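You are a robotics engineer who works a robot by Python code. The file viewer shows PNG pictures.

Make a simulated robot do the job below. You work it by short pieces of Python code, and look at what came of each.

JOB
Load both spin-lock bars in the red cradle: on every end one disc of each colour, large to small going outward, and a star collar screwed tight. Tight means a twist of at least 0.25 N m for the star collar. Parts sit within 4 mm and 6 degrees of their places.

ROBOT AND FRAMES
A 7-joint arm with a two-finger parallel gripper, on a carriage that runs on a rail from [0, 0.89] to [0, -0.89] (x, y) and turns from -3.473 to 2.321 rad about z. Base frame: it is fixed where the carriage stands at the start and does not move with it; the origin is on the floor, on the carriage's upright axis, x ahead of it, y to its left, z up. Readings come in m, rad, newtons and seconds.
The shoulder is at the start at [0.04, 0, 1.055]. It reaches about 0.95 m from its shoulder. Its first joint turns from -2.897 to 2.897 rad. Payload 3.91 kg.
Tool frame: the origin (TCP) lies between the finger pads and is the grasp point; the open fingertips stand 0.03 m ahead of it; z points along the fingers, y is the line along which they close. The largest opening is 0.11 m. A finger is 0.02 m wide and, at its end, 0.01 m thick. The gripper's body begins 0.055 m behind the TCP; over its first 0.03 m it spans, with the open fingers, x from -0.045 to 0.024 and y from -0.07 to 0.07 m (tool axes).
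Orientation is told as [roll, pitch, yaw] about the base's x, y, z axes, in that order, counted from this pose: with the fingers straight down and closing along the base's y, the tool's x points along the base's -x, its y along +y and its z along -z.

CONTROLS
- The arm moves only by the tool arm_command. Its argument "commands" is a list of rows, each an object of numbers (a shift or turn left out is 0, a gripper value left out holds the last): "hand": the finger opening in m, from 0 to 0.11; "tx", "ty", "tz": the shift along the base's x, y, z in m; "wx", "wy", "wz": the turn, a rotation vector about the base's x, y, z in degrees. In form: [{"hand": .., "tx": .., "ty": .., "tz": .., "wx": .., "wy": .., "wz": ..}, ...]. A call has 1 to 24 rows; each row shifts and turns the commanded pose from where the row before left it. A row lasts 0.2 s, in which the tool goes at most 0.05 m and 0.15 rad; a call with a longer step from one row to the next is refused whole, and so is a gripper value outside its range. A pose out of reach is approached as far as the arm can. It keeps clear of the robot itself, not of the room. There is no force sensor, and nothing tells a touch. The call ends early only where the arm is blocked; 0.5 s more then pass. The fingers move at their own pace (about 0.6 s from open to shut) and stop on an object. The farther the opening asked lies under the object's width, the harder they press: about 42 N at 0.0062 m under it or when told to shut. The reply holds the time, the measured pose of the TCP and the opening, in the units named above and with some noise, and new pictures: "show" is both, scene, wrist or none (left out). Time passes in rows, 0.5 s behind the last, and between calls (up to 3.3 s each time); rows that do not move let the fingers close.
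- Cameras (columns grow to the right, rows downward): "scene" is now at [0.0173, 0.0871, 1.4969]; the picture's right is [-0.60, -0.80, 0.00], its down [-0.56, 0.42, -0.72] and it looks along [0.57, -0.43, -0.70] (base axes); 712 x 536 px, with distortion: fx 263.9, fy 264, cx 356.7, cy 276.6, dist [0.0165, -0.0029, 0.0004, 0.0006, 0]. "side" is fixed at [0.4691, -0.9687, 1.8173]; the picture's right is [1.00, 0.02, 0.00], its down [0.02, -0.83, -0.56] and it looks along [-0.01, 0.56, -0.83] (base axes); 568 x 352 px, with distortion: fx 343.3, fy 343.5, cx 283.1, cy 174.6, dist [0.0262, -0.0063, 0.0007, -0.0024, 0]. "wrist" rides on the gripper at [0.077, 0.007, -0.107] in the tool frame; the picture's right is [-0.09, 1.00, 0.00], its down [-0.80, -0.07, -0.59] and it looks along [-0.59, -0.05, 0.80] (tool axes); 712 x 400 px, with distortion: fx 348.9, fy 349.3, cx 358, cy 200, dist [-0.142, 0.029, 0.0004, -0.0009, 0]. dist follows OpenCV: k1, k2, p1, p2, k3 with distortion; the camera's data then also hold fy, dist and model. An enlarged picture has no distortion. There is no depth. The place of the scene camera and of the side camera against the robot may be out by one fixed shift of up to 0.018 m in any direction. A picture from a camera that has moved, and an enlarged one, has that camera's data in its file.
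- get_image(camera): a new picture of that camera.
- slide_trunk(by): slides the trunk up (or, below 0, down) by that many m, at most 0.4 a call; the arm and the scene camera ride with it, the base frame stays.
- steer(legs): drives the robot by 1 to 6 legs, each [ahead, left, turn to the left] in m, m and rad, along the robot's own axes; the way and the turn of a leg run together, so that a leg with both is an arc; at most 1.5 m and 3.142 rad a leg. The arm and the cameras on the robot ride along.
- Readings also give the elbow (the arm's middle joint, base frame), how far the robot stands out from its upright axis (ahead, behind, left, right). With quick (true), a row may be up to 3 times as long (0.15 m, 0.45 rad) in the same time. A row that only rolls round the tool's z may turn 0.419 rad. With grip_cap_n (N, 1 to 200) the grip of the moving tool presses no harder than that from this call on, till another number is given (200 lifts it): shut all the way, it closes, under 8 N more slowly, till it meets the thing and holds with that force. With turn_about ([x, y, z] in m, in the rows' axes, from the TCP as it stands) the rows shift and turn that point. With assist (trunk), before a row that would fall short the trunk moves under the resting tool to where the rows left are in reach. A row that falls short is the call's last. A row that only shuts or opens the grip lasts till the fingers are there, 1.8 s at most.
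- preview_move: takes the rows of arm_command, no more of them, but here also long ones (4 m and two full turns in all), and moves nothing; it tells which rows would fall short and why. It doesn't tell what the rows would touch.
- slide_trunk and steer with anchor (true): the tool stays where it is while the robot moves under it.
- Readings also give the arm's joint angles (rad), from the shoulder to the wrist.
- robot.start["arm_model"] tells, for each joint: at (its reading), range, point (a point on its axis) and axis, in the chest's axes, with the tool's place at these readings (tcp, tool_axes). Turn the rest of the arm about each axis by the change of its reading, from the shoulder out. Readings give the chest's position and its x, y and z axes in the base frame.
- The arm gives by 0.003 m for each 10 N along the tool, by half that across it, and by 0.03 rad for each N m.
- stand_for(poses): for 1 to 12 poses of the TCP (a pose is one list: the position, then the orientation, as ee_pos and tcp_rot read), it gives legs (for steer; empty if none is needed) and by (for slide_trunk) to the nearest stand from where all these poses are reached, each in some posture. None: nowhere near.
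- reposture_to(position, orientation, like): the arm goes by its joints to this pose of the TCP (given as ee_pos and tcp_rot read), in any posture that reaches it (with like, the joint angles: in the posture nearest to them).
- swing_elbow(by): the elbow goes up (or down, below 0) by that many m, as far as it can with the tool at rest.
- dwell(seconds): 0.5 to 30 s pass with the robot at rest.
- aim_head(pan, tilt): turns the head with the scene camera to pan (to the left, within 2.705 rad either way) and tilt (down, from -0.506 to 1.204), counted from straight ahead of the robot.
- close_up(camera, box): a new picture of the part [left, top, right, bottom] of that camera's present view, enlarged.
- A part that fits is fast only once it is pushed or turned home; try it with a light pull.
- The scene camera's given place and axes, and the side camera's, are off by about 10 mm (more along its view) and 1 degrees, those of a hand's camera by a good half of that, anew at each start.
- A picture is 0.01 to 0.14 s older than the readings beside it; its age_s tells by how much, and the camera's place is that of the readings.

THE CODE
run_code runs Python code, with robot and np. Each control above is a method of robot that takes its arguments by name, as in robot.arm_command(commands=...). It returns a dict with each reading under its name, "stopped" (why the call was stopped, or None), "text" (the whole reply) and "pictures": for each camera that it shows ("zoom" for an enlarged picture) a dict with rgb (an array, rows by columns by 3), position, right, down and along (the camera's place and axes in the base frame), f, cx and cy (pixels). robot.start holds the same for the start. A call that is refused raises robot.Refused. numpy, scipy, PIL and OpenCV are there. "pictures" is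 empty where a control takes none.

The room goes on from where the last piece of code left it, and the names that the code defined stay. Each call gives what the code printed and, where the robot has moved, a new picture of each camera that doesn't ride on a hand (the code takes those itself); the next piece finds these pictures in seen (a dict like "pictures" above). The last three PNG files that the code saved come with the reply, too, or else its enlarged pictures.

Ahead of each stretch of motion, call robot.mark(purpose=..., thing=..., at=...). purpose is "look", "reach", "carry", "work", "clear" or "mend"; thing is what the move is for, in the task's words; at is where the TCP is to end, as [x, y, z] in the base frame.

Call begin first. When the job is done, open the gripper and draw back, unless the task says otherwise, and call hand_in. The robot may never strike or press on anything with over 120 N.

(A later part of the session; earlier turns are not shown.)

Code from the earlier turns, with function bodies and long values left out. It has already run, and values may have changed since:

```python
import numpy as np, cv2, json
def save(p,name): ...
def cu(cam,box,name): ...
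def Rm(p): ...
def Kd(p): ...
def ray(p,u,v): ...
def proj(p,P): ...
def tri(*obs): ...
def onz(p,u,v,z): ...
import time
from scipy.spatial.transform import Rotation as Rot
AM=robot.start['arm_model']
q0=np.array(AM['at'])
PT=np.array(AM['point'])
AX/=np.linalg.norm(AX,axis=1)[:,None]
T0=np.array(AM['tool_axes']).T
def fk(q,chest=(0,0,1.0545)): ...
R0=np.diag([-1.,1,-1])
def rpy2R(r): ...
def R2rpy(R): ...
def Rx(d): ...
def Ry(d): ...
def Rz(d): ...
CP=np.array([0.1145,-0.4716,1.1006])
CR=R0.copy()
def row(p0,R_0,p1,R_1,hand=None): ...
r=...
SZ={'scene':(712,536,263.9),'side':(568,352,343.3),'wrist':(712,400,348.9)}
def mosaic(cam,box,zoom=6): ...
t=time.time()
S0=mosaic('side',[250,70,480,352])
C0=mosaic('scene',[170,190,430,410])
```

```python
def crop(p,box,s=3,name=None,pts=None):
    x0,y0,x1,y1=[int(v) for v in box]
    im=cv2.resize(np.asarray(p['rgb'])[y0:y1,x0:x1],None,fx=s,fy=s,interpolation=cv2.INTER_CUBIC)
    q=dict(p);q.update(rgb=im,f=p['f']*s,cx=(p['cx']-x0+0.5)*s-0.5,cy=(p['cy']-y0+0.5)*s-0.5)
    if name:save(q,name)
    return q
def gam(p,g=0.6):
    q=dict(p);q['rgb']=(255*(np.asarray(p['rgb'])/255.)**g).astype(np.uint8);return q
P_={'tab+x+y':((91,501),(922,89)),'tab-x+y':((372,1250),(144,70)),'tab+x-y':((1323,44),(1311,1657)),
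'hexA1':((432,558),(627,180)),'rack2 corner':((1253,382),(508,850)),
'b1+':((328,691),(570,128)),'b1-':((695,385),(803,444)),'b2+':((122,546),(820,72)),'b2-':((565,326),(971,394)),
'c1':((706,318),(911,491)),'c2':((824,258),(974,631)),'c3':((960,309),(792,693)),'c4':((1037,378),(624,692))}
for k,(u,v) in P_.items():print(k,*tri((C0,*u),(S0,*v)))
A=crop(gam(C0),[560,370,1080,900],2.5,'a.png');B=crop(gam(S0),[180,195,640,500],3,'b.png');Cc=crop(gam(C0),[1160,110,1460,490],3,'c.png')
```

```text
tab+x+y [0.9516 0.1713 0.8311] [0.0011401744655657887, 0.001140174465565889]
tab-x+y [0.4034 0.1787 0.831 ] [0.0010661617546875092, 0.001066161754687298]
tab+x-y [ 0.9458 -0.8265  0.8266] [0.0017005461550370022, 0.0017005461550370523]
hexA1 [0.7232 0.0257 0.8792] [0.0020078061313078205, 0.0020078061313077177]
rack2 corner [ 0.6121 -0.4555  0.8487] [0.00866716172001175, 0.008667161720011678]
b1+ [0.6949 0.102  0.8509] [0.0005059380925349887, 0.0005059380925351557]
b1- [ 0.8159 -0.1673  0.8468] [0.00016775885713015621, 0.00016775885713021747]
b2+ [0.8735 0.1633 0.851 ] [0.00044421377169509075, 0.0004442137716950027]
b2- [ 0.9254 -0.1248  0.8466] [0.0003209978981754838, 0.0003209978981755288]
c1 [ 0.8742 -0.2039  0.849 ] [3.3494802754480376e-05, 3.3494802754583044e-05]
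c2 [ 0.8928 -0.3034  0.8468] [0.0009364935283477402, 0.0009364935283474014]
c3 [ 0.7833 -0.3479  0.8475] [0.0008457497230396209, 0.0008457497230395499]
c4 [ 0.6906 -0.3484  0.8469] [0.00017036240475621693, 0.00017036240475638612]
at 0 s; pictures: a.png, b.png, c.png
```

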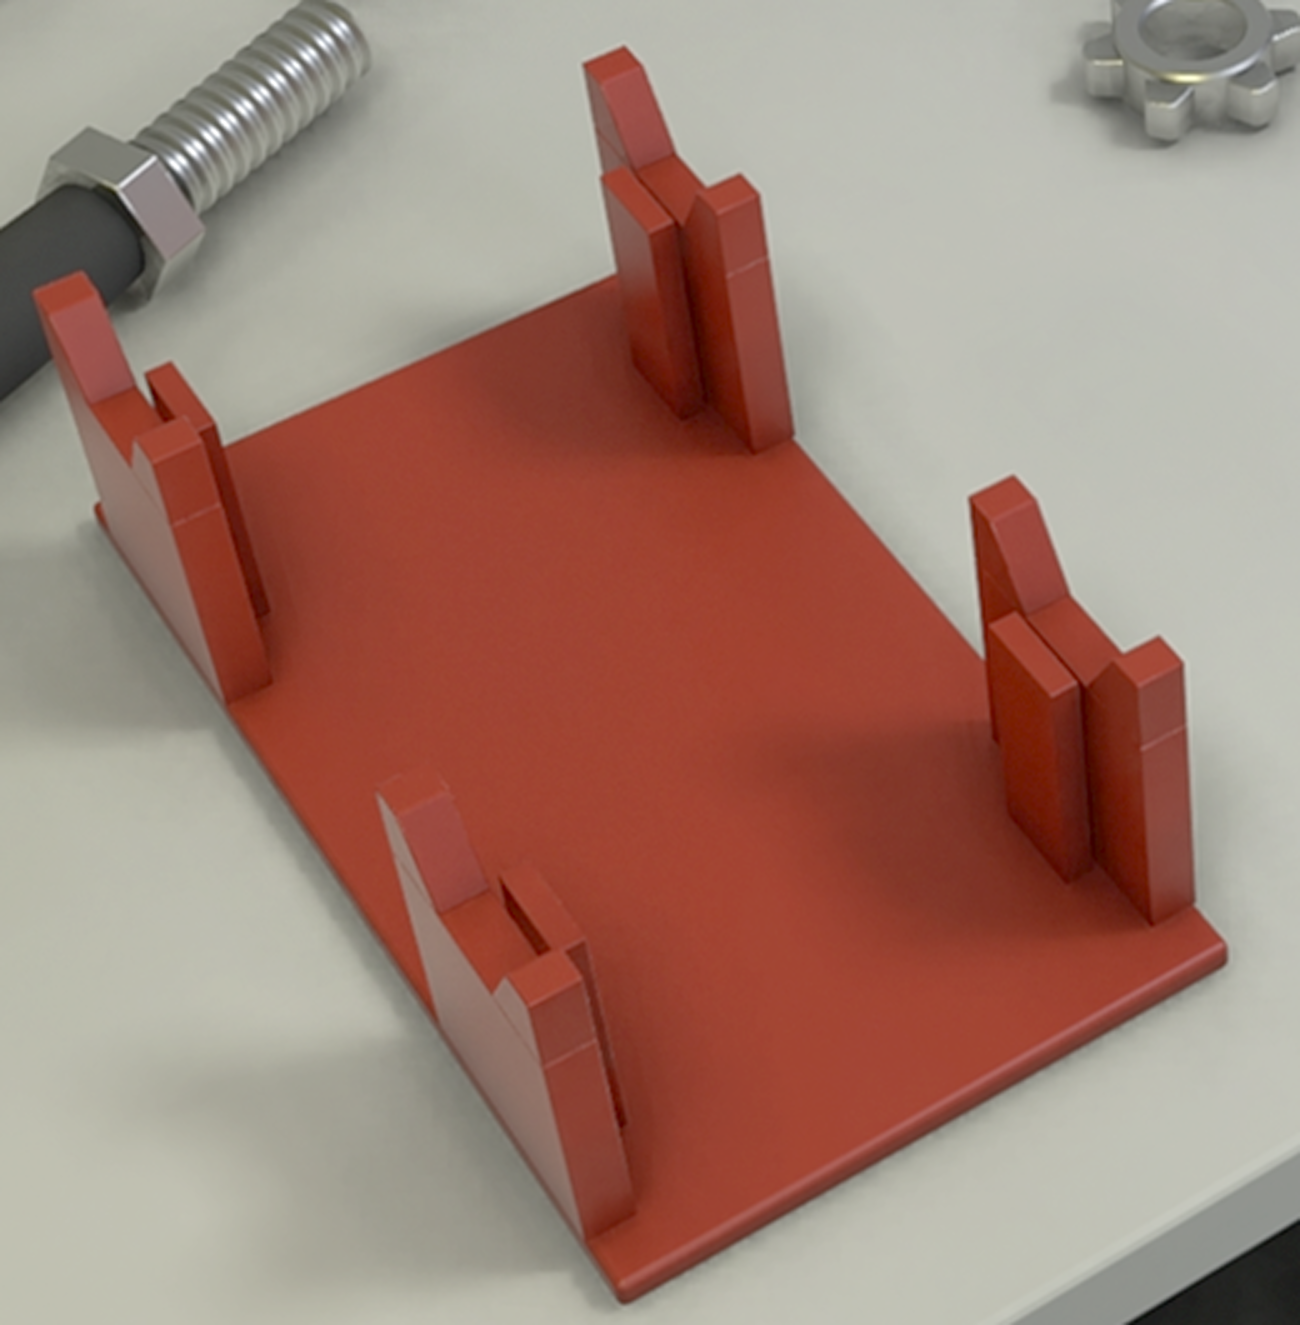

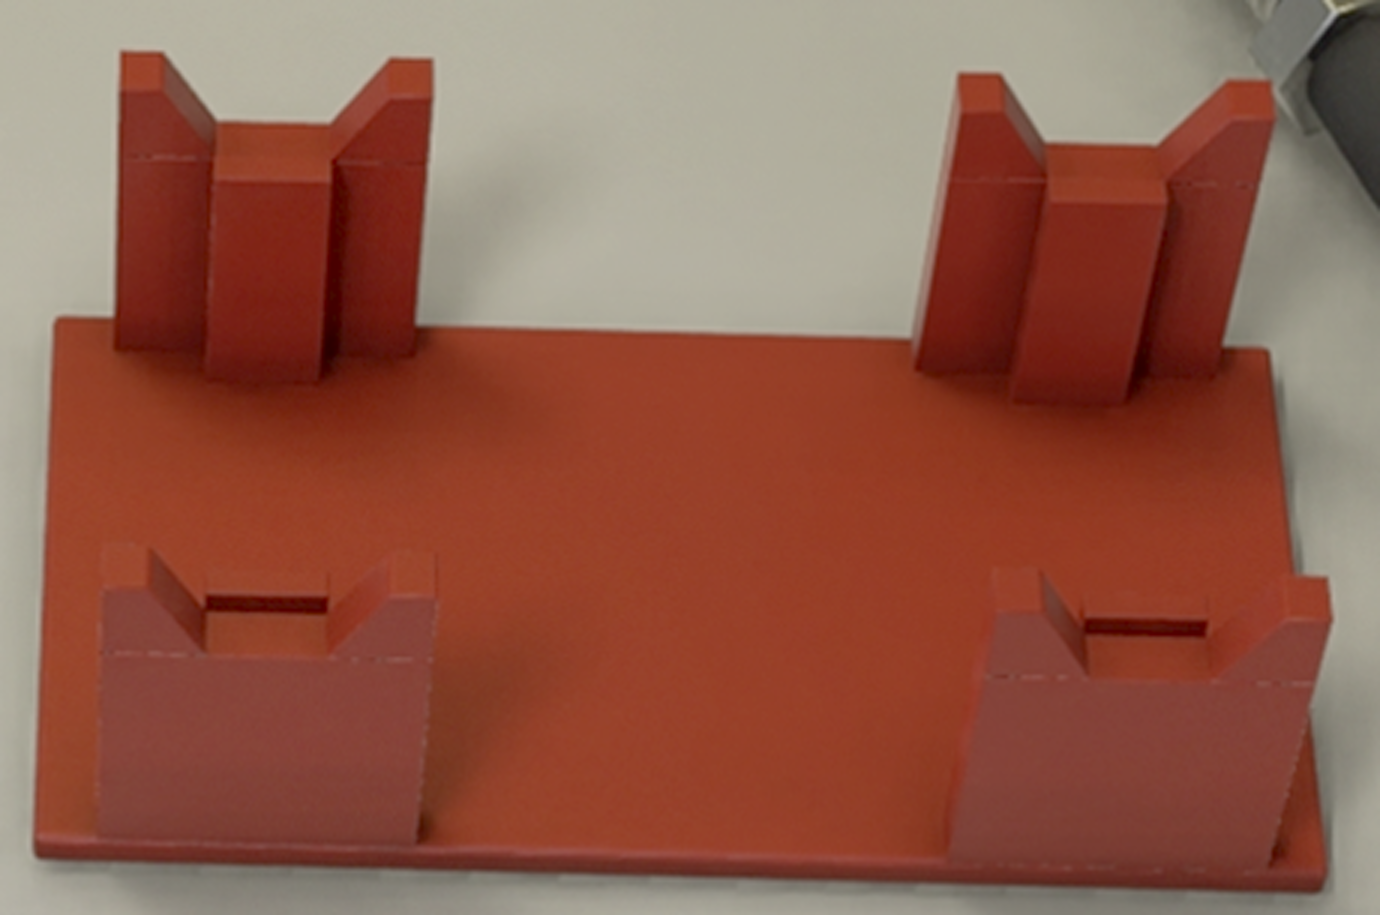

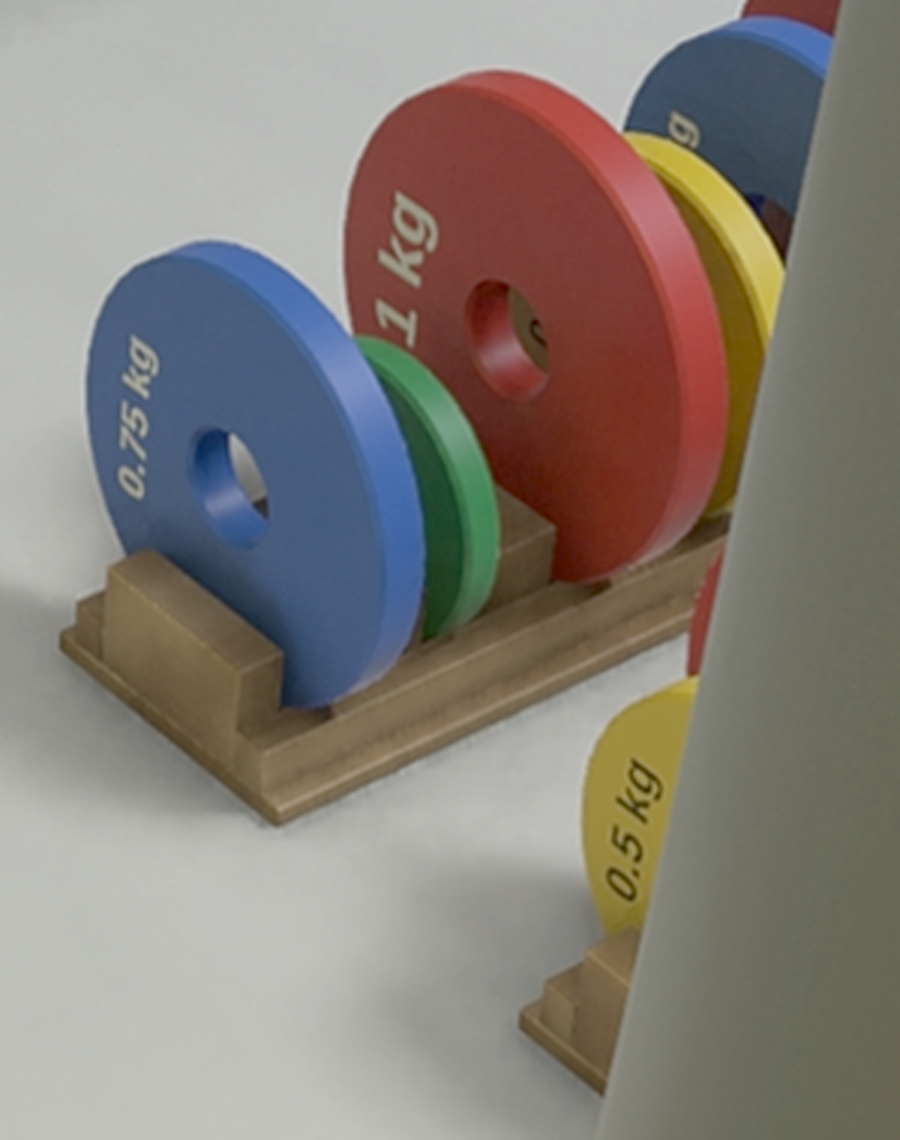

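```python
src=r'''
import numpy as np, cv2
from scipy.spatial.transform import Rotation as Rot
from scipy.optimize import least_squares
from scipy.ndimage import map_coordinates
# ---- primitives: (V, faces) ; faces CCW from outside
def box(x0,x1,y0,y1,z0,z1):
    return prism([(x0,z0),(x1,z0),(x1,z1),(x0,z1)],y0,y1)
def prism(poly,y0,y1):
    poly=np.asarray(poly,float);n=len(poly)
    V=np.zeros((2*n,3));V[:n,0]=V[n:,0]=poly[:,0];V[:n,2]=V[n:,2]=poly[:,1];V[:n,1]=y0;V[n:,1]=y1
    return V,('prism',n)
def lathe(prof,n=48,closed=False):
    prof=np.asarray(prof,float);a=np.arange(n)*2*np.pi/n
    V=np.stack([np.outer(prof[:,0],np.cos(a)),np.repeat(prof[:,1:2],n,1),np.outer(prof[:,0],np.sin(a))],-1).reshape(-1,3)
    return V,('lathe',len(prof),n,closed)
_T={}
def topo(key):
    if key in _T:return _T[key]
    if key[0]=='prism':
        n=key[1];F=[list(range(n)),list(range(2*n-1,n-1,-1))]+[[i,i+n,(i+1)%n+n,(i+1)%n] for i in range(n)]
    else:
        _,m,n,closed=key;F=[]
        for j in range(m if closed else m-1):
            k=(j+1)%m
            F+=[[j*n+i,k*n+i,k*n+(i+1)%n,j*n+(i+1)%n] for i in range(n)]
        if not closed:F+=[list(range(n)),list(range(m*n-1,(m-1)*n-1,-1))]
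    E={}
    for fi,f in enumerate(F):
        for a,b in zip(f,f[1:]+f[:1]):E.setdefault((min(a,b),max(a,b)),[]).append(fi)
    ed=np.array([[a,b,f[0],f[-1]] for (a,b),f in E.items()])
    tr=np.array([[f[0],f[i],f[i+1],fi] for fi,f in enumerate(F) for i in range(1,len(f)-1)])
    _T[key]=(len(F),ed,tr);return _T[key]
def rv(v):return cv2.Rodrigues(np.asarray(v,float))[0]
def place(prims,t,R):return [(p[0]@R.T+np.asarray(t),)+tuple(p[1:]) for p in prims]
def Kd(p):
    K=np.array([[p['f'],0,p['cx']],[0,p.get('fy',p['f']),p['cy']],[0,0,1.]])
    return K,(np.array(p['dist'],float) if 'dist' in p else None)
def pj(p,o,R,X):
    c=(X-o)@R.T;z=np.maximum(c[:,2],1e-3);x=c[:,0]/z;y=c[:,1]/z
    if 'dist' in p:
        k1,k2,p1,p2,k3=p['dist'];r2=np.minimum(x*x+y*y,2.2);s=1+k1*r2+k2*r2*r2
        x,y=x*s+2*p1*x*y+p2*(r2+2*x*x),y*s+p1*(r2+2*y*y)+2*p2*x*y
    return np.stack([p['f']*x+p['cx'],p.get('fy',p['f'])*y+p['cy']],1)
def occluded(o,X,prims,eps=0.0006):
    D=X-o;L=np.linalg.norm(D,axis=1);D=D/L[:,None];occ=np.zeros(len(X),bool)
    for pr in prims:
        V=pr[0];c=V.mean(0);r=np.linalg.norm(V-c,axis=1).max()
        tc=D@(c-o);m=np.where((((c-o)@(c-o)-tc**2)<r*r)&(tc-r<L)&~occ)[0]
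        if not len(m):continue
        tr=topo(pr[1])[2];a=V[tr[:,0]];e1=V[tr[:,1]]-a;e2=V[tr[:,2]]-a;s=o-a
        n=np.cross(e1,e2);q=np.cross(s,e1);w=np.cross(e2,s)
        det=-(D[m]@n.T);det[np.abs(det)<1e-16]=1e-16
        u=(D[m]@w.T)/det;v=(D[m]@q.T)/det;t=np.sum(e2*q,1)[None]/det
        occ[m]|=((u>1e-4)&(v>1e-4)&(u+v<1.0001)&(t>0.005)&(t<L[m,None]-eps)).any(1)
    return occ
def samples(p,o,R,objs,step=6,crease=30):
    allp=[pr for v in objs.values() for pr in v];H,W=p['rgb'].shape[:2];out={}
    for name,prs in objs.items():
        off=0;A=[];B=[];T=[];S=[]
        for pr in prs:
            V=pr[0];mode=pr[2] if len(pr)>2 else 'all';nf,ed,tr=topo(pr[1])
            if mode!='none':
                N=np.zeros((nf,3));np.add.at(N,tr[:,3],np.cross(V[tr[:,1]]-V[tr[:,0]],V[tr[:,2]]-V[tr[:,0]]));N/=np.linalg.norm(N,axis=1)[:,None]+1e-18
                vol=np.sum(V[tr[:,0]]*np.cross(V[tr[:,1]],V[tr[:,2]]))
                if vol<0:N=-N
                d=o-V[ed[:,0]];d/=np.linalg.norm(d,axis=1)[:,None]
                c1=np.sum(N[ed[:,2]]*d,1);c2=np.sum(N[ed[:,3]]*d,1)
                sil=(c1>0)!=(c2>0);cr=(c1>0.12)&(c2>0.12)&(np.sum(N[ed[:,2]]*N[ed[:,3]],1)<np.cos(np.radians(crease)))
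                sel=sil if mode=='sil' else sil|cr
                e=ed[sel];zz=(V-o)@R[2];uv=pj(p,o,R,V)
                for (a,b,_,_),s_ in zip(e,sil[sel]):
                    if zz[a]<0.02 or zz[b]<0.02:continue
                    l=np.linalg.norm(uv[a]-uv[b]);k=min(int(l/step+((a*7+b*13)%10)/10.),400)
                    for i in range(k):A.append(a+off);B.append(b+off);T.append((i+0.5)/k);S.append(s_)
            off+=len(V)
        if not A:continue
        A,B,T,S=map(np.array,(A,B,T,S));V=np.vstack([pr[0] for pr in prs]);X=V[A]*(1-T[:,None])+V[B]*T[:,None]
        uv=pj(p,o,R,X);ok=(uv[:,0]>8)&(uv[:,0]<W-9)&(uv[:,1]>8)&(uv[:,1]<H-9)
        if 'mask' in p: ok[ok]&=p['mask'][uv[ok,1].astype(int),uv[ok,0].astype(int)]
        ok[ok]&=~occluded(o,X[ok],allp)
        if not ok.any():continue
        A,B,T,S,X,uv=A[ok],B[ok],T[ok],S[ok],X[ok],uv[ok]
        tg=pj(p,o,R,X+(V[B]-V[A])*0.01)-uv;tg/=np.linalg.norm(tg,axis=1)[:,None]+1e-12
        out[name]=dict(A=A,B=B,T=T,uv=uv,tg=tg,n=np.stack([-tg[:,1],tg[:,0]],1),sil=S)
    return out
def feat(p):
    if '_f' not in p:
        p['_f']=cv2.GaussianBlur((255*(np.asarray(p['rgb'],np.float32)/255)**0.7).astype(np.float32),(0,0),0.8)
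    return p['_f']
def search(p,s,rng,thr=1.5):
    im=feat(p);ds=np.arange(-rng-1,rng+1.01,0.5);prof=0
    for k in(-2,-1,0,1,2):
        q=s['uv'][:,None]+s['n'][:,None]*ds[None,:,None]+k*s['tg'][:,None]
        prof=prof+np.stack([map_coordinates(im[...,c],[q[...,1],q[...,0]],order=1,mode='nearest') for c in range(3)],-1)/5
    g=np.linalg.norm(prof[:,2:]-prof[:,:-2],axis=2);d=ds[1:-1]
    pk=np.zeros_like(g,bool);pk[:,1:-1]=(g[:,1:-1]>=g[:,:-2])&(g[:,1:-1]>g[:,2:])
    sc=np.where(pk,np.minimum(g,25)**0.6*np.exp(-0.5*(d/(0.7*rng))**2),0);i=np.clip(sc.argmax(1),1,len(d)-2);r=np.arange(len(i))
    g0,g1,g2=g[r,i-1],g[r,i],g[r,i+1];den=g0-2*g1+g2
    off=d[i]+0.5*np.clip(0.5*(g0-g2)/np.where(np.abs(den)<1e-6,-1,den),-1,1)
    s['ok']=(sc.max(1)>0)&(g1>thr);s['hit']=s['uv']+s['n']*off[:,None];s['w']=np.clip(g1/8,0.2,1)*s['ok'];s['off']=off
class Rec(dict):
    def __getitem__(s,k):
        s.used.add(k);return dict.__getitem__(s,k)
def fit(P,views,campose,objfun,free,rngs=(8,4,2.5),prior={},step=6,verbose=True,iters=3):
    """views: pictures with 'objs' (names) ; campose(P,p)->(o,R); objfun(P,name,p)->prims; prior {k:(mean,sd)}"""
    Q=Rec(P);Q.used=set();free=list(free)
    for rng in rngs:
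        terms=[]
        for p in views:
            Q.used=set();o,R=campose(Q,p);cu=set(Q.used);objs={};dep={}
            for nme in p['objs']+p.get('occ',[]):
                Q.used=set();objs[nme]=objfun(Q,nme,p);dep[nme]=set(Q.used)
                if nme not in p['objs']:objs[nme]=[(a[0],a[1],'none') for a in objs[nme]]
            ss=samples(p,o,R,objs,step);p['_s']=ss
            for nme,s in ss.items():
                search(p,s,rng*p.get('rs',1));terms.append((p,nme,s,cu,dep[nme]))
        def pts(t):
            p,nme,s=t[:3];V=np.vstack([a[0] for a in objfun(Q,nme,p)]);return V[s['A']]*(1-s['T'][:,None])+V[s['B']]*s['T'][:,None]
        def res(t,X):
            p,nme,s=t[:3];o,R=campose(Q,p);return np.sum((pj(p,o,R,X)-s['hit'])*s['n'],1)/p.get('rs',1)
        for it in range(iters):
            Hs=np.zeros((len(free),)*2);g=np.zeros(len(free));st=[]
            for t in terms:
                X=pts(t);r=res(t,X);c=max(0.6,rng/4);w=t[2]['w']/(1+(r/c)**2)*t[0].get('wt',1)/4
                idx=[i for i,k in enumerate(free) if k in t[3] or k in t[4]];J=np.zeros((len(r),len(idx)))
                for j,i in enumerate(idx):
                    k=free[i];v=Q[k];Q[k]=v+1e-5;J[:,j]=(res(t,pts(t) if k in t[4] else X)-r)/1e-5;Q[k]=v
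                Hs[np.ix_(idx,idx)]+=J.T@(J*w[:,None]);g[idx]+=J.T@(r*w);t[2]['r']=r
            for i,k in enumerate(free):
                m,sd=prior.get(k,(Q[k],0.02));Hs[i,i]+=1/sd**2;g[i]+=(Q[k]-m)/sd**2
            if not free:break
            dx=-np.linalg.solve(Hs,g)
            for i,k in enumerate(free):Q[k]=Q[k]+dx[i]
    P.update(Q)
    if verbose:
        for p in views:
            r=np.concatenate([s['r'][s['ok']] for s in p['_s'].values()]) if p['_s'] else np.zeros(1)
            print(p.get('name',p.get('cam')),'n',len(r),'med|r| %.2f'%np.median(np.abs(r)),end='; ')
        print()
    return dict(zip(free,np.sqrt(np.diag(np.linalg.inv(Hs))))) if free else {}
def overlay(P,p,campose,objfun,name,box=None,s=1,g=0.7,names=None):
    from PIL import Image
    o,R=campose(P,p);names=names or p['objs']
    objs={n:objfun(P,n,p) for n in names}
    for n in p.get('occ',[]):
        if n not in objs:objs[n]=[(a[0],a[1],'none') for a in objfun(P,n,p)]
    ss=samples(p,o,R,objs,max(1.5,5/s))
    im=(255*(np.asarray(p['rgb'])/255.)**g).astype(np.uint8)
    if box is None:box=[0,0,im.shape[1],im.shape[0]]
    box=[int(max(0,b)) for b in box]
    im=cv2.resize(im[box[1]:box[3],box[0]:box[2]],None,fx=s,fy=s,interpolation=cv2.INTER_CUBIC)
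    for v in ss.values():
        for u in v['uv']:
            q=((u-box[:2]+0.5)*s-0.5)*16;cv2.circle(im,(int(q[0]),int(q[1])),10,(0,255,255),-1,cv2.LINE_AA,4)
    if name:Image.fromarray(im).save(name)
    return im
'''
open('ef.py','w').write(src)
import importlib,sys;sys.path.insert(0,'.');import ef;importlib.reload(ef)
# first sizes
for k,(u,v) in {'notch floor':((441,911),(332,124)),'notch floor-x':((487,886),(333,160)),'stop top':((1053,697),(207,571)),'stop top2':((990,628),(329,573)),'post top':((1137,684),(104,543)),'post top2':((1184,662),(103,589)),'post bot':((1194,903),(97,835)),'pA+':((532,1007),(121,51)),'pA+i':((579,982),(121,91)),'pB+':((34,291),(1271,81))}.items():print(k,*tri((A,*u),(B,*v)))
for u in [(60,645),(280,826)]:print('rack2',onz(Cc,*u,0.829))
print('rack1',onz(Cc,520,1030,0.829))
for u in [(183,1551),(366,1555),(546,1562),(730,1566)]:print(onz(S0,*u,0.8275))
print('blue hole',tri((Cc,229,487),(S0,605,880)),'red',tri((Cc,507,340),(S0,622,1027)))
```

```text
notch floor [ 0.5038 -0.0478  0.8956] [0.0002423865039923973, 0.00024238650399258059]
notch floor-x [ 0.5041 -0.0578  0.8954] [0.00034758254855720615, 0.0003475825485574097]
stop top [ 0.4789 -0.1709  0.8966] [7.847260916598864e-05, 7.847260916588659e-05]
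stop top2 [ 0.5026 -0.1708  0.8963] [0.0001126550647709533, 0.00011265506477081122]
post top [ 0.4589 -0.1788  0.9134] [0.00017823473696957428, 0.0001782347369694748]
post top2 [ 0.4588 -0.1897  0.9126] [9.996062226294921e-05, 9.996062226295893e-05]
post bot [ 0.4585 -0.1892  0.8368] [0.0006705013515943345, 0.0006705013515943492]
pA+ [ 0.4596 -0.0467  0.914 ] [0.00015593603712173146, 0.0001559360371217873]
pA+i [ 0.4601 -0.0567  0.9128] [0.00017503095558744344, 0.0001750309555873487]
pB+ [ 0.6943 -0.0502  0.9141] [0.00013659328555496906, 0.00013659328555509816]
rack2 [ 0.6981 -0.4728  0.829 ]
rack2 [ 0.6175 -0.4712  0.829 ]
rack1 [ 0.5356 -0.4682  0.829 ]
[ 0.4567 -0.7939  0.8275]
[ 0.5382 -0.7938  0.8275]
[ 0.618  -0.7949  0.8275]
[ 0.6995 -0.7948  0.8275]
blue hole (array([ 0.6607, -0.4877,  0.8886]), [0.0006135712604042038, 0.0006135712604044756]) red (array([ 0.6609, -0.569 ,  0.8941]), [0.0004652736643430442, 0.00046527366434285025])
at 0 s; pictures: none, as the robot has not moved
```

```python
from ef import box,prism,lathe,place,rv
P=dict(zt=0.830,tx0=0.402,tx1=0.950,ty0=-0.827,ty1=0.175,tyaw=0.0,
 kx=0.5768,ky=-0.1188,kyaw=-0.012,kL=0.131,kW=0.072,kT=0.006,ksx=0.086,kpw=0.0315,kpi=0.0608,kpo=0.0712,knh=0.065,knw=0.012,kth=0.083,ktw=0.0225,ksw=0.012,ksi=0.052,kso=0.058,ksh=0.0672,
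 bL=0.147,br=0.0125,bh=0.0195,bhi=0.060,bho=0.072,bg0=0.014,bg1=0.016,bch=0.002,
 Rr=0.059,Rb=0.054,Ry=0.046,Rg=0.036,Tr=0.014,Tb=0.013,Ty=0.012,Tg=0.011,dch=0.001,dh=0.0135,
 cR=0.020,cH=0.017,ch=0.0128,cL=0.030,cw0=0.006,cw1=0.004,cz0=0.002,cz1=0.015,
 rL=0.161,rW=0.0405,rT=0.005,rbw=0.024,rbh=0.033)
for c in ('side','scene','wrist'):
    for a in 'xyzabc':P[c+'_'+a]=0.
for i,(a,b) in enumerate([((0.6949,0.102),(0.8159,-0.1673)),((0.8735,0.1633),(0.9254,-0.1248))]):
    n='B%d'%(i+1);P.update({n+'x':(a[0]+b[0])/2,n+'y':(a[1]+b[1])/2,n+'z':0.,n+'yaw':np.arctan2(b[0]-a[0],a[1]-b[1]),n+'p':0.,n+'r':0.})
for i,(u,l) in enumerate([((911,491),(909,538)),((974,631),(967,680)),((792,693),(840,708)),((624,692),(672,694))]):
    n='C%d'%(i+1);c=onz(S0,*u,0.847);d=onz(S0,*l,0.843)-c;P.update({n+'x':c[0],n+'y':c[1],n+'yaw':np.arctan2(d[1],d[0])})
RACK={1:'yrgbgyrb',2:'bgrybryg'}
TOP={1:[(281,843),(283,890),(280,1017),(281,1066),(279,1184),(279,1256),(280,1330),(279,1442)],2:[(612,837),(607,948),(630,980),(630,1089),(641,1163),(653,1245),(654,1363),(656,1477)]}
DISCS=[]
for k in RACK:
    for i,c in enumerate(RACK[k]):
        n='D%d%d%s'%(k,i,c);DISCS.append(n);t=onz(S0,*TOP[k][i],0.834+2*P['R'+c])
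        P.update({n+'x':[0,0.497,0.659][k],n+'y':t[1],n+'z':0.,n+'a':0.,n+'c':0.});print(n,t)
P.update(R1x=0.4965,R1y=-0.632,R1yaw=0.,R2x=0.6585,R2y=-0.633,R2yaw=0.)
def barprims(P):
    L,r,h=P['bL'],P['br'],P['bh']/np.cos(np.pi/6);hi,ho=P['bhi'],P['bho'];c=P['bch']
    hx=[(h*np.cos(a),h*np.sin(a)) for a in np.arange(6)*np.pi/3]
    g=[(P['bg0']+(P['bg1']-P['bg0'])*(1-t*t),t*hi) for t in np.linspace(-1,1,7)]
    return [prism(hx,hi,ho),prism(hx,-ho,-hi),lathe(g,32)+('sil',),lathe([(r,ho),(r,L-c),(r-c,L)],32),lathe([(r-c,-L),(r,-L+c),(r,-ho)],32)]
def discprims(P,c):
    R,T,e,h=P['R'+c],P['T'+c]/2,P['dch'],P['dh']
    return [lathe([(h,-T+e),(h+e,-T),(R-e,-T),(R,-T+e),(R,T-e),(R-e,T),(h+e,T),(h,T-e)],64,True)]
def colprims(P): # axis along local y, from y=0 (table side) to cH
    e=0.001;h,R,H=P['ch'],P['cR'],P['cH']
    o=[lathe([(h,e),(h+e,0),(R-e,0),(R,e),(R,H-e),(R-e,H),(h+e,H),(h,H-e)],32,True)]
    lobe=prism([(R-0.002,-P['cw0']),(P['cL'],-P['cw1']),(P['cL'],P['cw1']),(R-0.002,P['cw0'])],P['cz0'],P['cz1'])
    for k in range(6):o+=place([lobe],(0,0,0),rv([0,k*np.pi/3,0]))
    return o
def objfun(P,n,p=None):
    if p is not None and n in p.get('custom',{}):return p['custom'][n](P,p)
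    if n=='table':return place([box(P['tx0'],P['tx1'],P['ty0'],P['ty1'],P['zt']-0.025,P['zt'])],(0,0,0),rv([0,0,P['tyaw']]))
    if n=='cradle':
        o=[box(-P['kL'],P['kL'],-P['kW'],P['kW'],0,P['kT'])]
        for sx in(-1,1):
            for sy in(-1,1):
                x=sx*P['ksx'];y=sorted([sy*P['kpi'],sy*P['kpo']]);w=P['kpw']
                o.append(box(x-w,x+w,*y,P['kT'],P['knh'])+('sil',))
                for s in(-1,1):
                    pl=[(x+s*P['knw'],P['knh']),(x+s*w,P['knh']),(x+s*w,P['kth']),(x+s*P['ktw'],P['kth'])]
                    o.append(prism(pl,*y))
                o.append(box(x-P['ksw'],x+P['ksw'],*sorted([sy*P['ksi'],sy*P['kso']]),P['kT'],P['ksh']))
        return place(o,(P['kx'],P['ky'],P['zt']),rv([0,0,P['kyaw']]))
    if n[0]=='B':return place(barprims(P),(P[n[:2]+'x'],P[n[:2]+'y'],P['zt']+P['bh']+P[n[:2]+'z']),rv([0,0,P[n[:2]+'yaw']])@rv([P[n[:2]+'p'],0,0])@rv([0,P[n[:2]+'r'],0]))
    if n[0]=='D':return place(discprims(P,n[3]),(P[n+'x'],P[n+'y'],P['zt']+P['rT']+P['R'+n[3]]+P[n+'z']),rv([P[n+'a'],0,P[n+'c']]))
    if n[0]=='C':return place(colprims(P),(P[n+'x'],P[n+'y'],P['zt']),rv([0,0,P[n+'yaw']])@rv([np.pi/2,0,0]))
    if n[0]=='R':
        o=[box(-P['rW'],P['rW'],-P['rL'],P['rL'],0,P['rT'])+('sil',),box(-0.035,0.035,-P['rL'],P['rL'],0,0.016)+('none',),box(-P['rbw'],P['rbw'],-P['rL'],-P['rL']+0.012,0,P['rbh']),box(-P['rbw'],P['rbw'],P['rL']-0.012,P['rL'],0,P['rbh'])]
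        for k in range(7):y=(k-3)*0.041;o.append(box(-P['rbw'],P['rbw'],y-0.012,y+0.012,0,P['rbh'])+('none',))
        return place(o,(P[n+'x'],P[n+'y'],P['zt']),rv([0,0,P[n+'yaw']]))
def campose(P,p):
    c=p['cam'];R=Rm(p);U,_,Vt=np.linalg.svd(R);R=U@Vt
    o=np.array(p['position'])+R.T@np.array([P[c+'_x'],P[c+'_y'],P[c+'_z']]);R=rv([P[c+'_a'],P[c+'_b'],P[c+'_c']])@R
    if 'shot' in p:
        s=p['shot'];d=rv([P[s+'_a'],P[s+'_b'],P[s+'_c']]);pv=p['pivot']
        o=pv+d@(o-pv)+np.array([P[s+'_x'],P[s+'_y'],P[s+'_z']]);R=R@d.T
    return o,R
ALL=['table','cradle','B1','B2','C1','C2','C3','C4','R1','R2']+DISCS
S0['objs']=ALL;C0['objs']=ALL;S0['name']='S0';C0['name']='C0'
m=np.ones(C0['rgb'].shape[:2],np.uint8);cv2.fillPoly(m,[np.array([[1455,0],[1554,0],[1554,1318],[1090,1318],[1290,700]])],0);C0['mask']=m>0
ef.overlay(P,S0,campose,objfun,'a.png');ef.overlay(P,C0,campose,objfun,'b.png');
```

```text
D10y [ 0.4971 -0.49    0.926 ]
D11r [ 0.4972 -0.5287  0.952 ]
D12g [ 0.4973 -0.5723  0.906 ]
D13b [ 0.4966 -0.6115  0.942 ]
D14g [ 0.4969 -0.6532  0.906 ]
D15y [ 0.4963 -0.692   0.926 ]
D16r [ 0.496  -0.7306  0.952 ]
D17b [ 0.4959 -0.7724  0.942 ]
D20b [ 0.6556 -0.4918  0.942 ]
D21g [ 0.6554 -0.5331  0.906 ]
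D22r [ 0.655  -0.5708  0.952 ]
D23y [ 0.6556 -0.6126  0.926 ]
D24b [ 0.6538 -0.6528  0.942 ]
D25r [ 0.6533 -0.6919  0.952 ]
D26y [ 0.6542 -0.7336  0.926 ]
D27g [ 0.6545 -0.7748  0.906 ]
at 0 s; pictures: a.png, b.png
```

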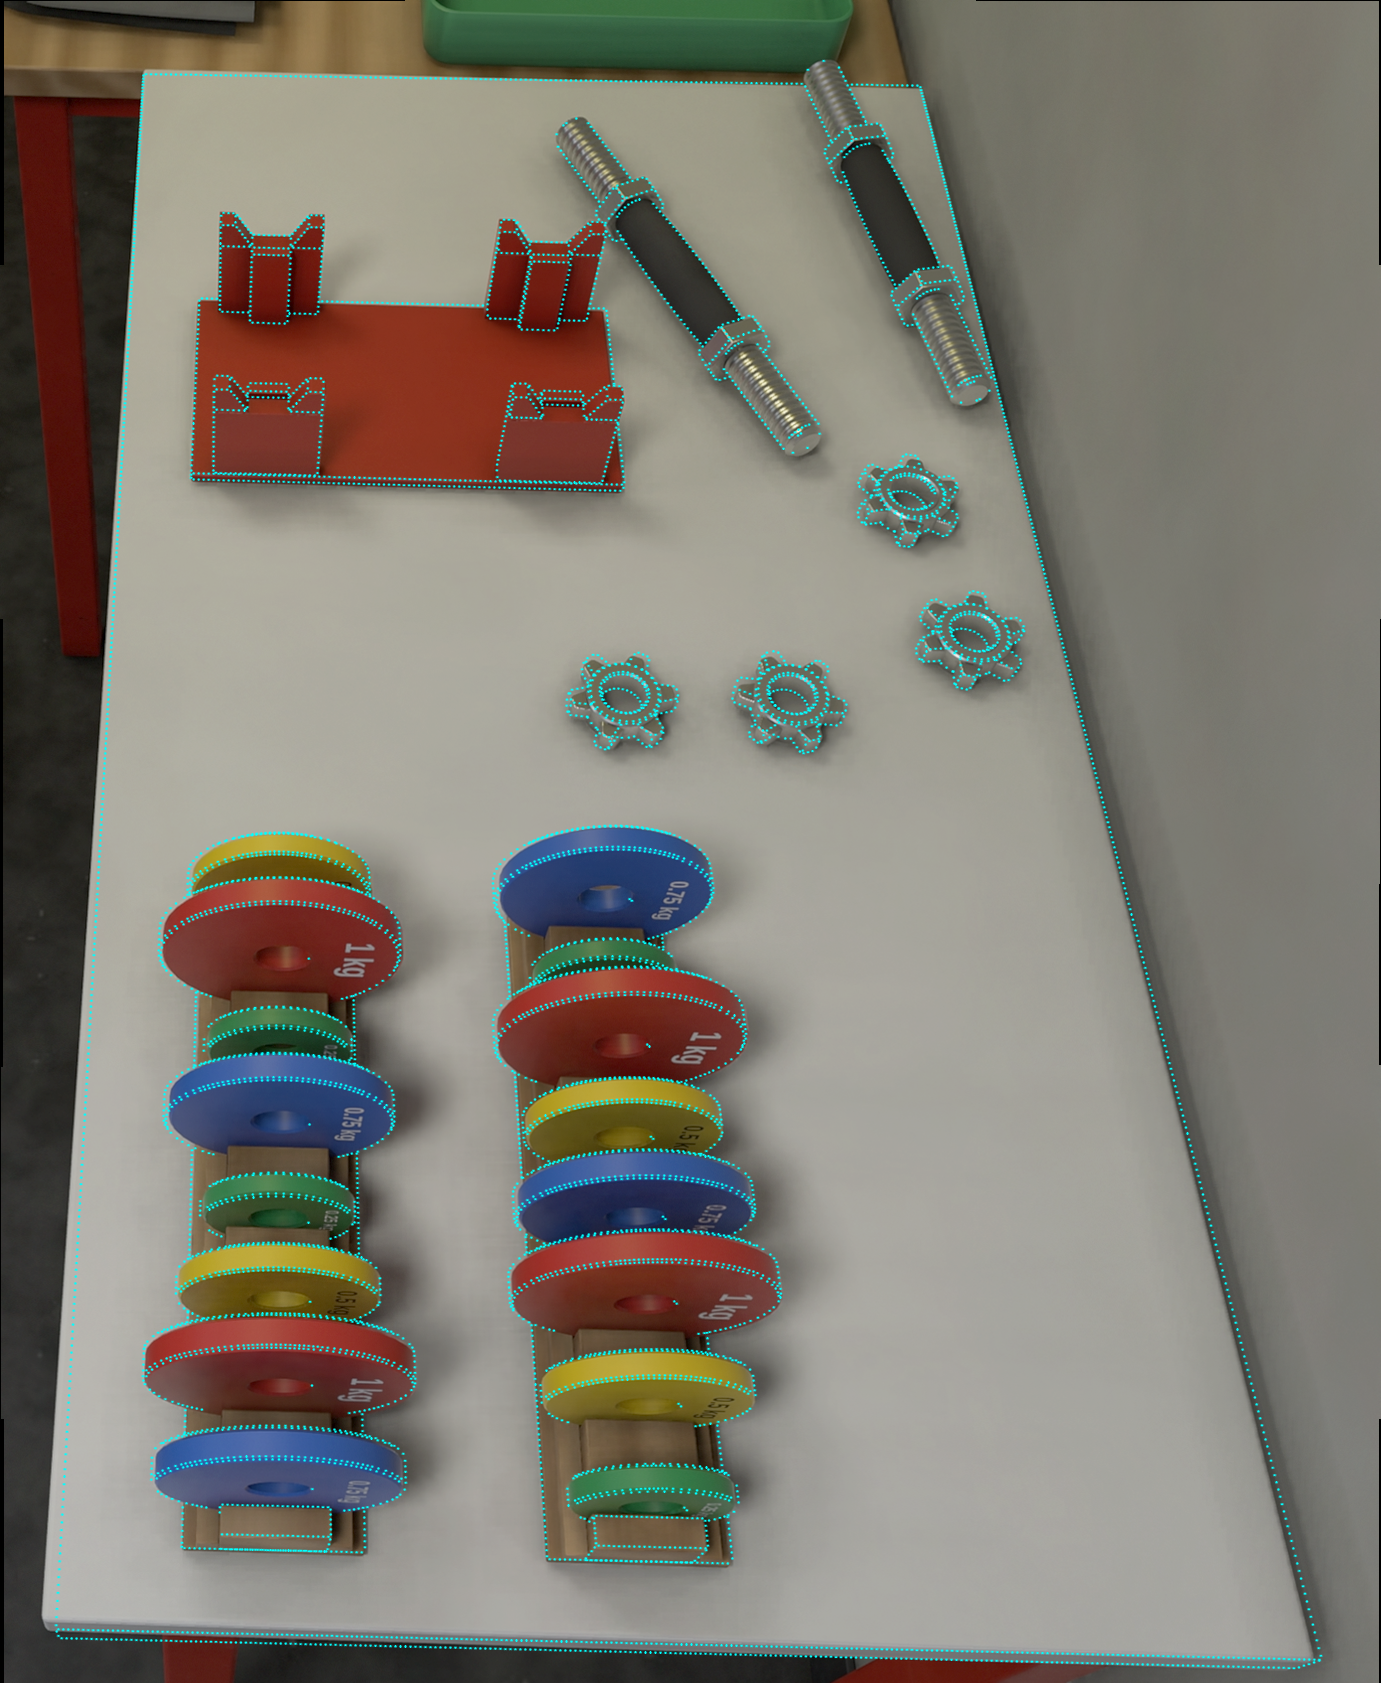

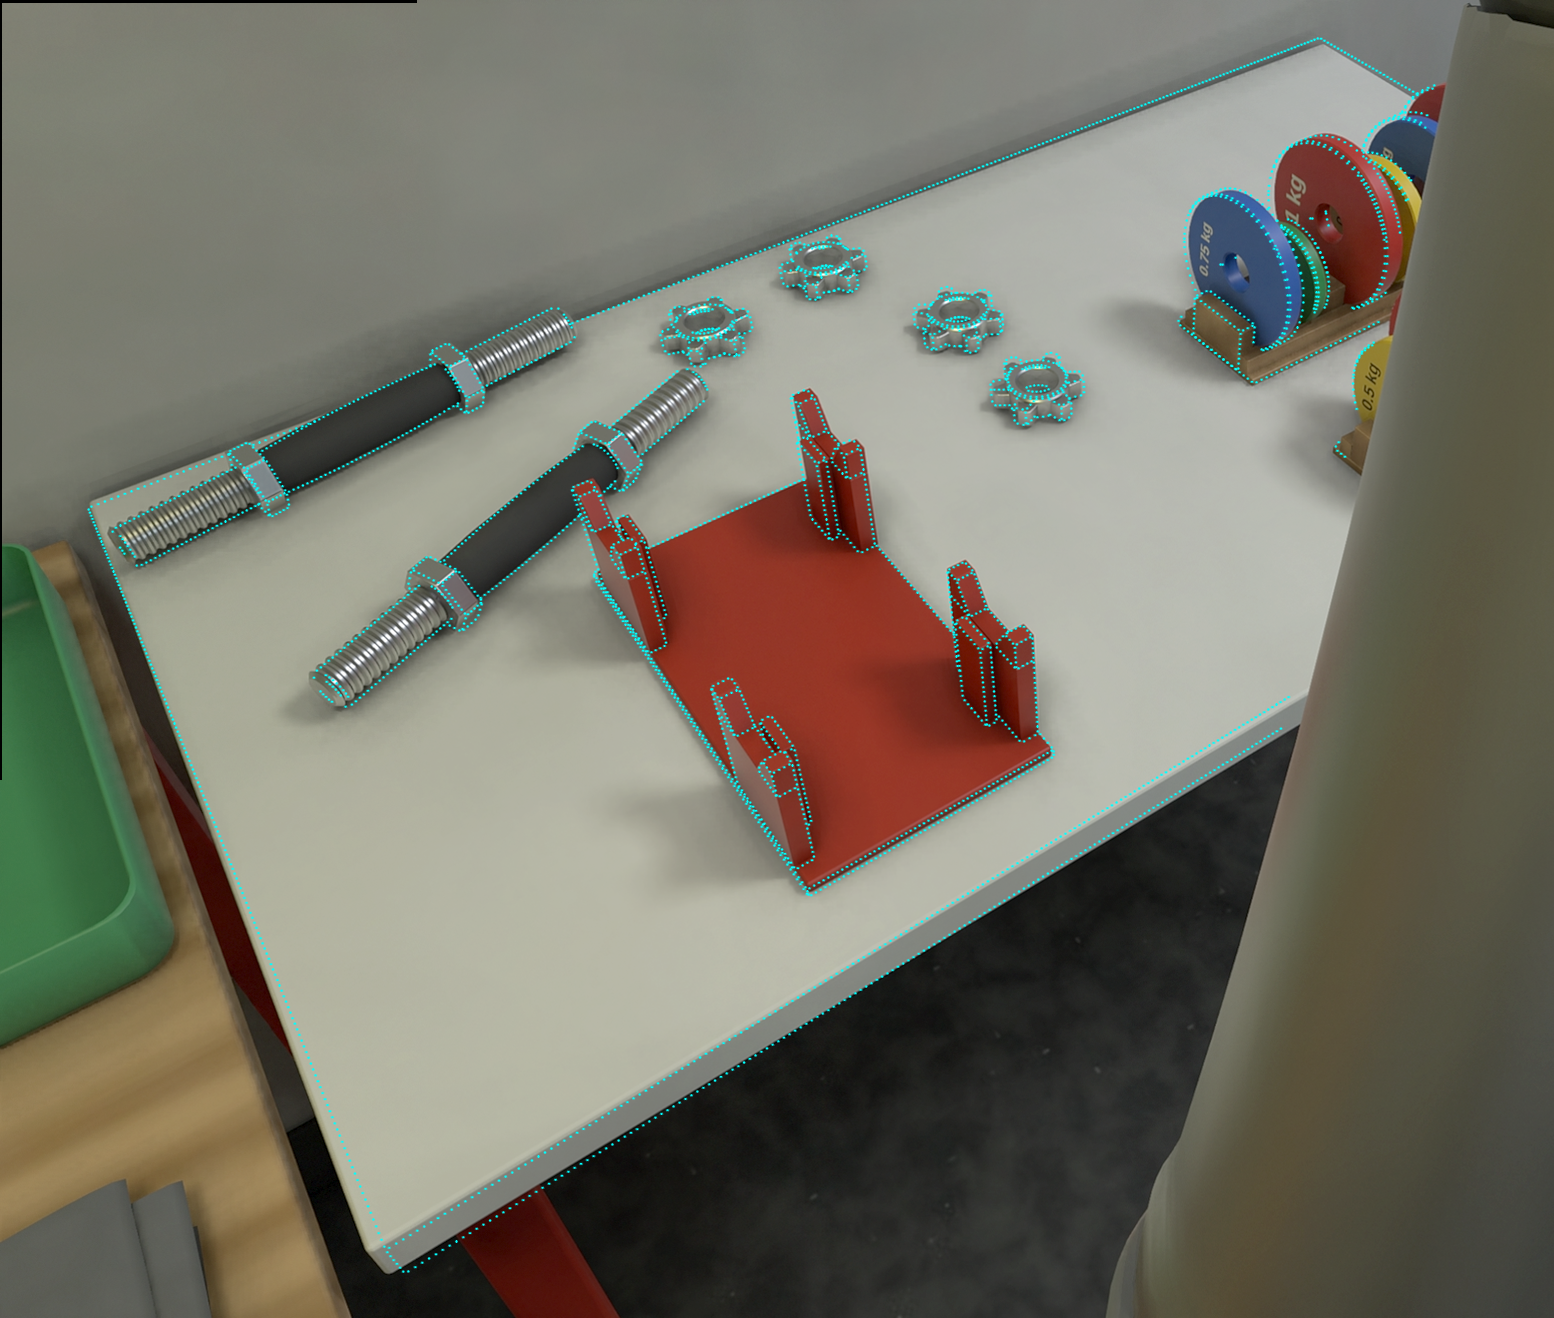

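```python
src=src.replace("((a*7+b*13)%10)/10.","((a*0.618034+b*0.0137)%1.)");open('ef.py','w').write(src);importlib.reload(ef)
def camkeys(c):return [c+'_'+a for a in 'xyzabc']
prior={}
for c,s,a in(('side',0.012,0.012),('scene',0.012,0.012),('wrist',0.004,0.007)):
    for k in 'xyz':prior[c+'_'+k]=(0,s)
    for k in 'abc':prior[c+'_'+k]=(0,a)
for n in DISCS:prior.update({n+'a':(0,0.02),n+'c':(0,0.01),n+'z':(0,0.0003)})
P.update(bh=0.0185,cL=0.028,Rb=0.053,Ry=0.045,Rg=0.035,tyaw=-0.006,tx0=0.403,tx1=0.951,ty0=-0.823,ty1=0.179)
tabk=['zt','tx0','tx1','ty0','ty1','tyaw']
crk=[k for k in P if k[0]=='k'];bdim=['bL','br','bh','bhi','bho','bg0','bg1'];ddim=['Rr','Rb','Ry','Rg','Tr','Tb','Ty','Tg','dh'];cdim=['cR','cH','ch','cL','cw0','cw1','cz0','cz1']
free=tabk+crk+bdim+ddim+cdim+['rL','rW','rT','rbw','rbh']+[b+a for b in('B1','B2','C1','C2','C3','C4','R1','R2') for a in('x','y','yaw')]+[n+a for n in DISCS for a in 'xyac']+camkeys('side')+camkeys('scene')
t=time.time()
sd=ef.fit(P,[S0,C0],campose,objfun,free,rngs=(8,6,4,3,2),prior=prior,step=5)
print(time.time()-t)
def show(keys,sd={}):print(', '.join('%s %.4f'%(k,P[k])+('(%.4f)'%sd[k] if k in sd and sd[k]>0.0003 else '') for k in keys))
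show([k for k in free if k[0]!='D'],sd)
for n in DISCS:show([n+a for a in 'xyac'])
ef.overlay(P,S0,campose,objfun,'a.png',box=[480,40,1060,780],s=2);ef.overlay(P,S0,campose,objfun,'b.png',box=[130,810,800,1590],s=2);
```

```text
Traceback (most recent call last):
  File "code12", line 2, in <module>
    src=src.replace("((a*7+b*13)%10)/10.","((a*0.618034+b*0.0137)%1.)");open('ef.py','w').write(src);importlib.reload(ef)
                                                                                                     ~~~~~~~~~~~~~~~~^^^^
ImportError: module ef not in sys.modules
at 0 s; pictures: none, as the robot has not moved
```

```python
import types
def loadef():
    global ef
    ef=types.ModuleType('ef');exec(src,ef.__dict__)
loadef()
def camkeys(c):return [c+'_'+a for a in 'xyzabc']
prior={}
for c,s,a in(('side',0.012,0.012),('scene',0.012,0.012),('wrist',0.004,0.007)):
    for k in 'xyz':prior[c+'_'+k]=(0,s)
    for k in 'abc':prior[c+'_'+k]=(0,a)
for n in DISCS:prior.update({n+'a':(0,0.02),n+'c':(0,0.01),n+'z':(0,0.0003)})
P.update(bh=0.0185,cL=0.028,Rb=0.053,Ry=0.045,Rg=0.035,tyaw=-0.006,tx0=0.403,tx1=0.951,ty0=-0.823,ty1=0.179)
tabk=['zt','tx0','tx1','ty0','ty1','tyaw']
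crk=[k for k in P if k[0]=='k'];bdim=['bL','br','bh','bhi','bho','bg0','bg1'];ddim=['Rr','Rb','Ry','Rg','Tr','Tb','Ty','Tg','dh'];cdim=['cR','cH','ch','cL','cw0','cw1','cz0','cz1']
free=tabk+crk+bdim+ddim+cdim+['rL','rW','rT','rbw','rbh']+[b+a for b in('B1','B2','C1','C2','C3','C4','R1','R2') for a in('x','y','yaw')]+[n+a for n in DISCS for a in 'xyac']+camkeys('side')+camkeys('scene')
t=time.time()
sd=ef.fit(P,[S0,C0],campose,objfun,free,rngs=(8,6,4,3,2),prior=prior,step=5)
print(time.time()-t)
def show(keys,sd={}):print(', '.join('%s %.4f'%(k,P[k])+('(%.4f)'%sd[k] if k in sd and sd[k]>0.0003 else '') for k in keys))
show([k for k in free if k[0]!='D'],sd)
for n in DISCS:show([n+a for a in 'xyac'])
ef.overlay(P,S0,campose,objfun,'a.png',box=[480,40,1060,780],s=2);ef.overlay(P,S0,campose,objfun,'b.png',box=[130,810,800,1590],s=2);
```

```text
S0 n 7782 med|r| 0.29; C0 n 3756 med|r| 0.35; 
18.81749391555786
zt 0.8224(0.0089), tx0 0.4051(0.0038), tx1 0.9599(0.0043), ty0 -0.8235(0.0043), ty1 0.1870(0.0054), tyaw -0.0006(0.0023), kx 0.5821(0.0036), ky -0.1155(0.0041), kyaw -0.0017(0.0024), kL 0.1308(0.0008), kW 0.0720(0.0004), kT 0.0076, ksx 0.0860(0.0005), kpw 0.0322, kpi 0.0612(0.0004), kpo 0.0726(0.0004), knh 0.0665(0.0005), knw 0.0116, kth 0.0859(0.0006), ktw 0.0231, ksw 0.0120, ksi 0.0528(0.0003), kso 0.0592(0.0004), ksh 0.0696(0.0005), bL 0.1496(0.0009), br 0.0123, bh 0.0193, bhi 0.0606(0.0004), bho 0.0747(0.0005), bg0 0.0147, bg1 0.0162, Rr 0.0586(0.0004), Rb 0.0523(0.0003), Ry 0.0452, Rg 0.0345, Tr 0.0137, Tb 0.0126, Ty 0.0116, Tg 0.0099, dh 0.0132, cR 0.0213, cH 0.0184, ch 0.0134, cL 0.0286, cw0 0.0062, cw1 0.0038, cz0 0.0036, cz1 0.0156, rL 0.1615(0.0010), rW 0.0402, rT 0.0118, rbw 0.0242, rbh 0.0346(0.0005), B1x 0.7633(0.0038), B1y -0.0242(0.0045), B1yaw 0.4214(0.0026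), B2x 0.9078(0.0042), B2y 0.0297(0.0047), B2yaw 0.1732(0.0027), C1x 0.8860(0.0040), C1y -0.1956(0.0040), C1yaw -1.7650(0.0082), C2x 0.9030(0.0040), C2y -0.2963(0.0038), C2yaw -1.8124(0.0081), C3x 0.7926(0.0037), C3y -0.3424(0.0037), C3yaw -0.1498(0.0076), C4x 0.6985(0.0036), C4y -0.3443(0.0036), C4yaw 0.1467(0.0076), R1x 0.5056(0.0036), R1y -0.6316(0.0036), R1yaw -0.0001(0.0026), R2x 0.6677(0.0036), R2y -0.6318(0.0036), R2yaw -0.0007(0.0025), side_x 0.0032(0.0038), side_y 0.0048(0.0055), side_z 0.0026(0.0074), side_a -0.0028(0.0004), side_b -0.0029(0.0014), side_c 0.0084(0.0020), scene_x -0.0002(0.0040), scene_y -0.0026(0.0070), scene_z -0.0038(0.0068), scene_a 0.0032(0.0006), scene_b 0.0058(0.0018), scene_c 0.0121(0.0017)
D10yx 0.5060, D10yy -0.4902, D10ya 0.0056, D10yc 0.0008
D11rx 0.5060, D11ry -0.5298, D11ra 0.0006, D11rc -0.0002
D12gx 0.5058, D12gy -0.5717, D12ga -0.0046, D12gc 0.0003
D13bx 0.5060, D13by -0.6112, D13ba -0.0004, D13bc -0.0000
D14gx 0.5059, D14gy -0.6526, D14ga -0.0082, D14gc 0.0002
D15yx 0.5059, D15yy -0.6925, D15ya -0.0015, D15yc -0.0011
D16rx 0.5058, D16ry -0.7324, D16ra 0.0006, D16rc -0.0013
D17bx 0.5059, D17by -0.7731, D17ba 0.0004, D17bc -0.0006
D20bx 0.6678, D20by -0.4900, D20ba 0.0005, D20bc -0.0011
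D21gx 0.6678, D21gy -0.5307, D21ga 0.0105, D21gc -0.0057
D22rx 0.6678, D22ry -0.5705, D22ra 0.0022, D22rc -0.0001
D23yx 0.6675, D23yy -0.6119, D23ya -0.0030, D23yc -0.0007
D24bx 0.6677, D24by -0.6519, D24ba -0.0004, D24bc -0.0026
D25rx 0.6678, D25ry -0.6921, D25ra 0.0007, D25rc -0.0010
D26yx 0.6673, D26yy -0.7332, D26ya -0.0005, D26yc -0.0006
D27gx 0.6671, D27gy -0.7738, D27ga -0.0060, D27gc -0.0002
at 0 s; pictures: a.png, b.png
```

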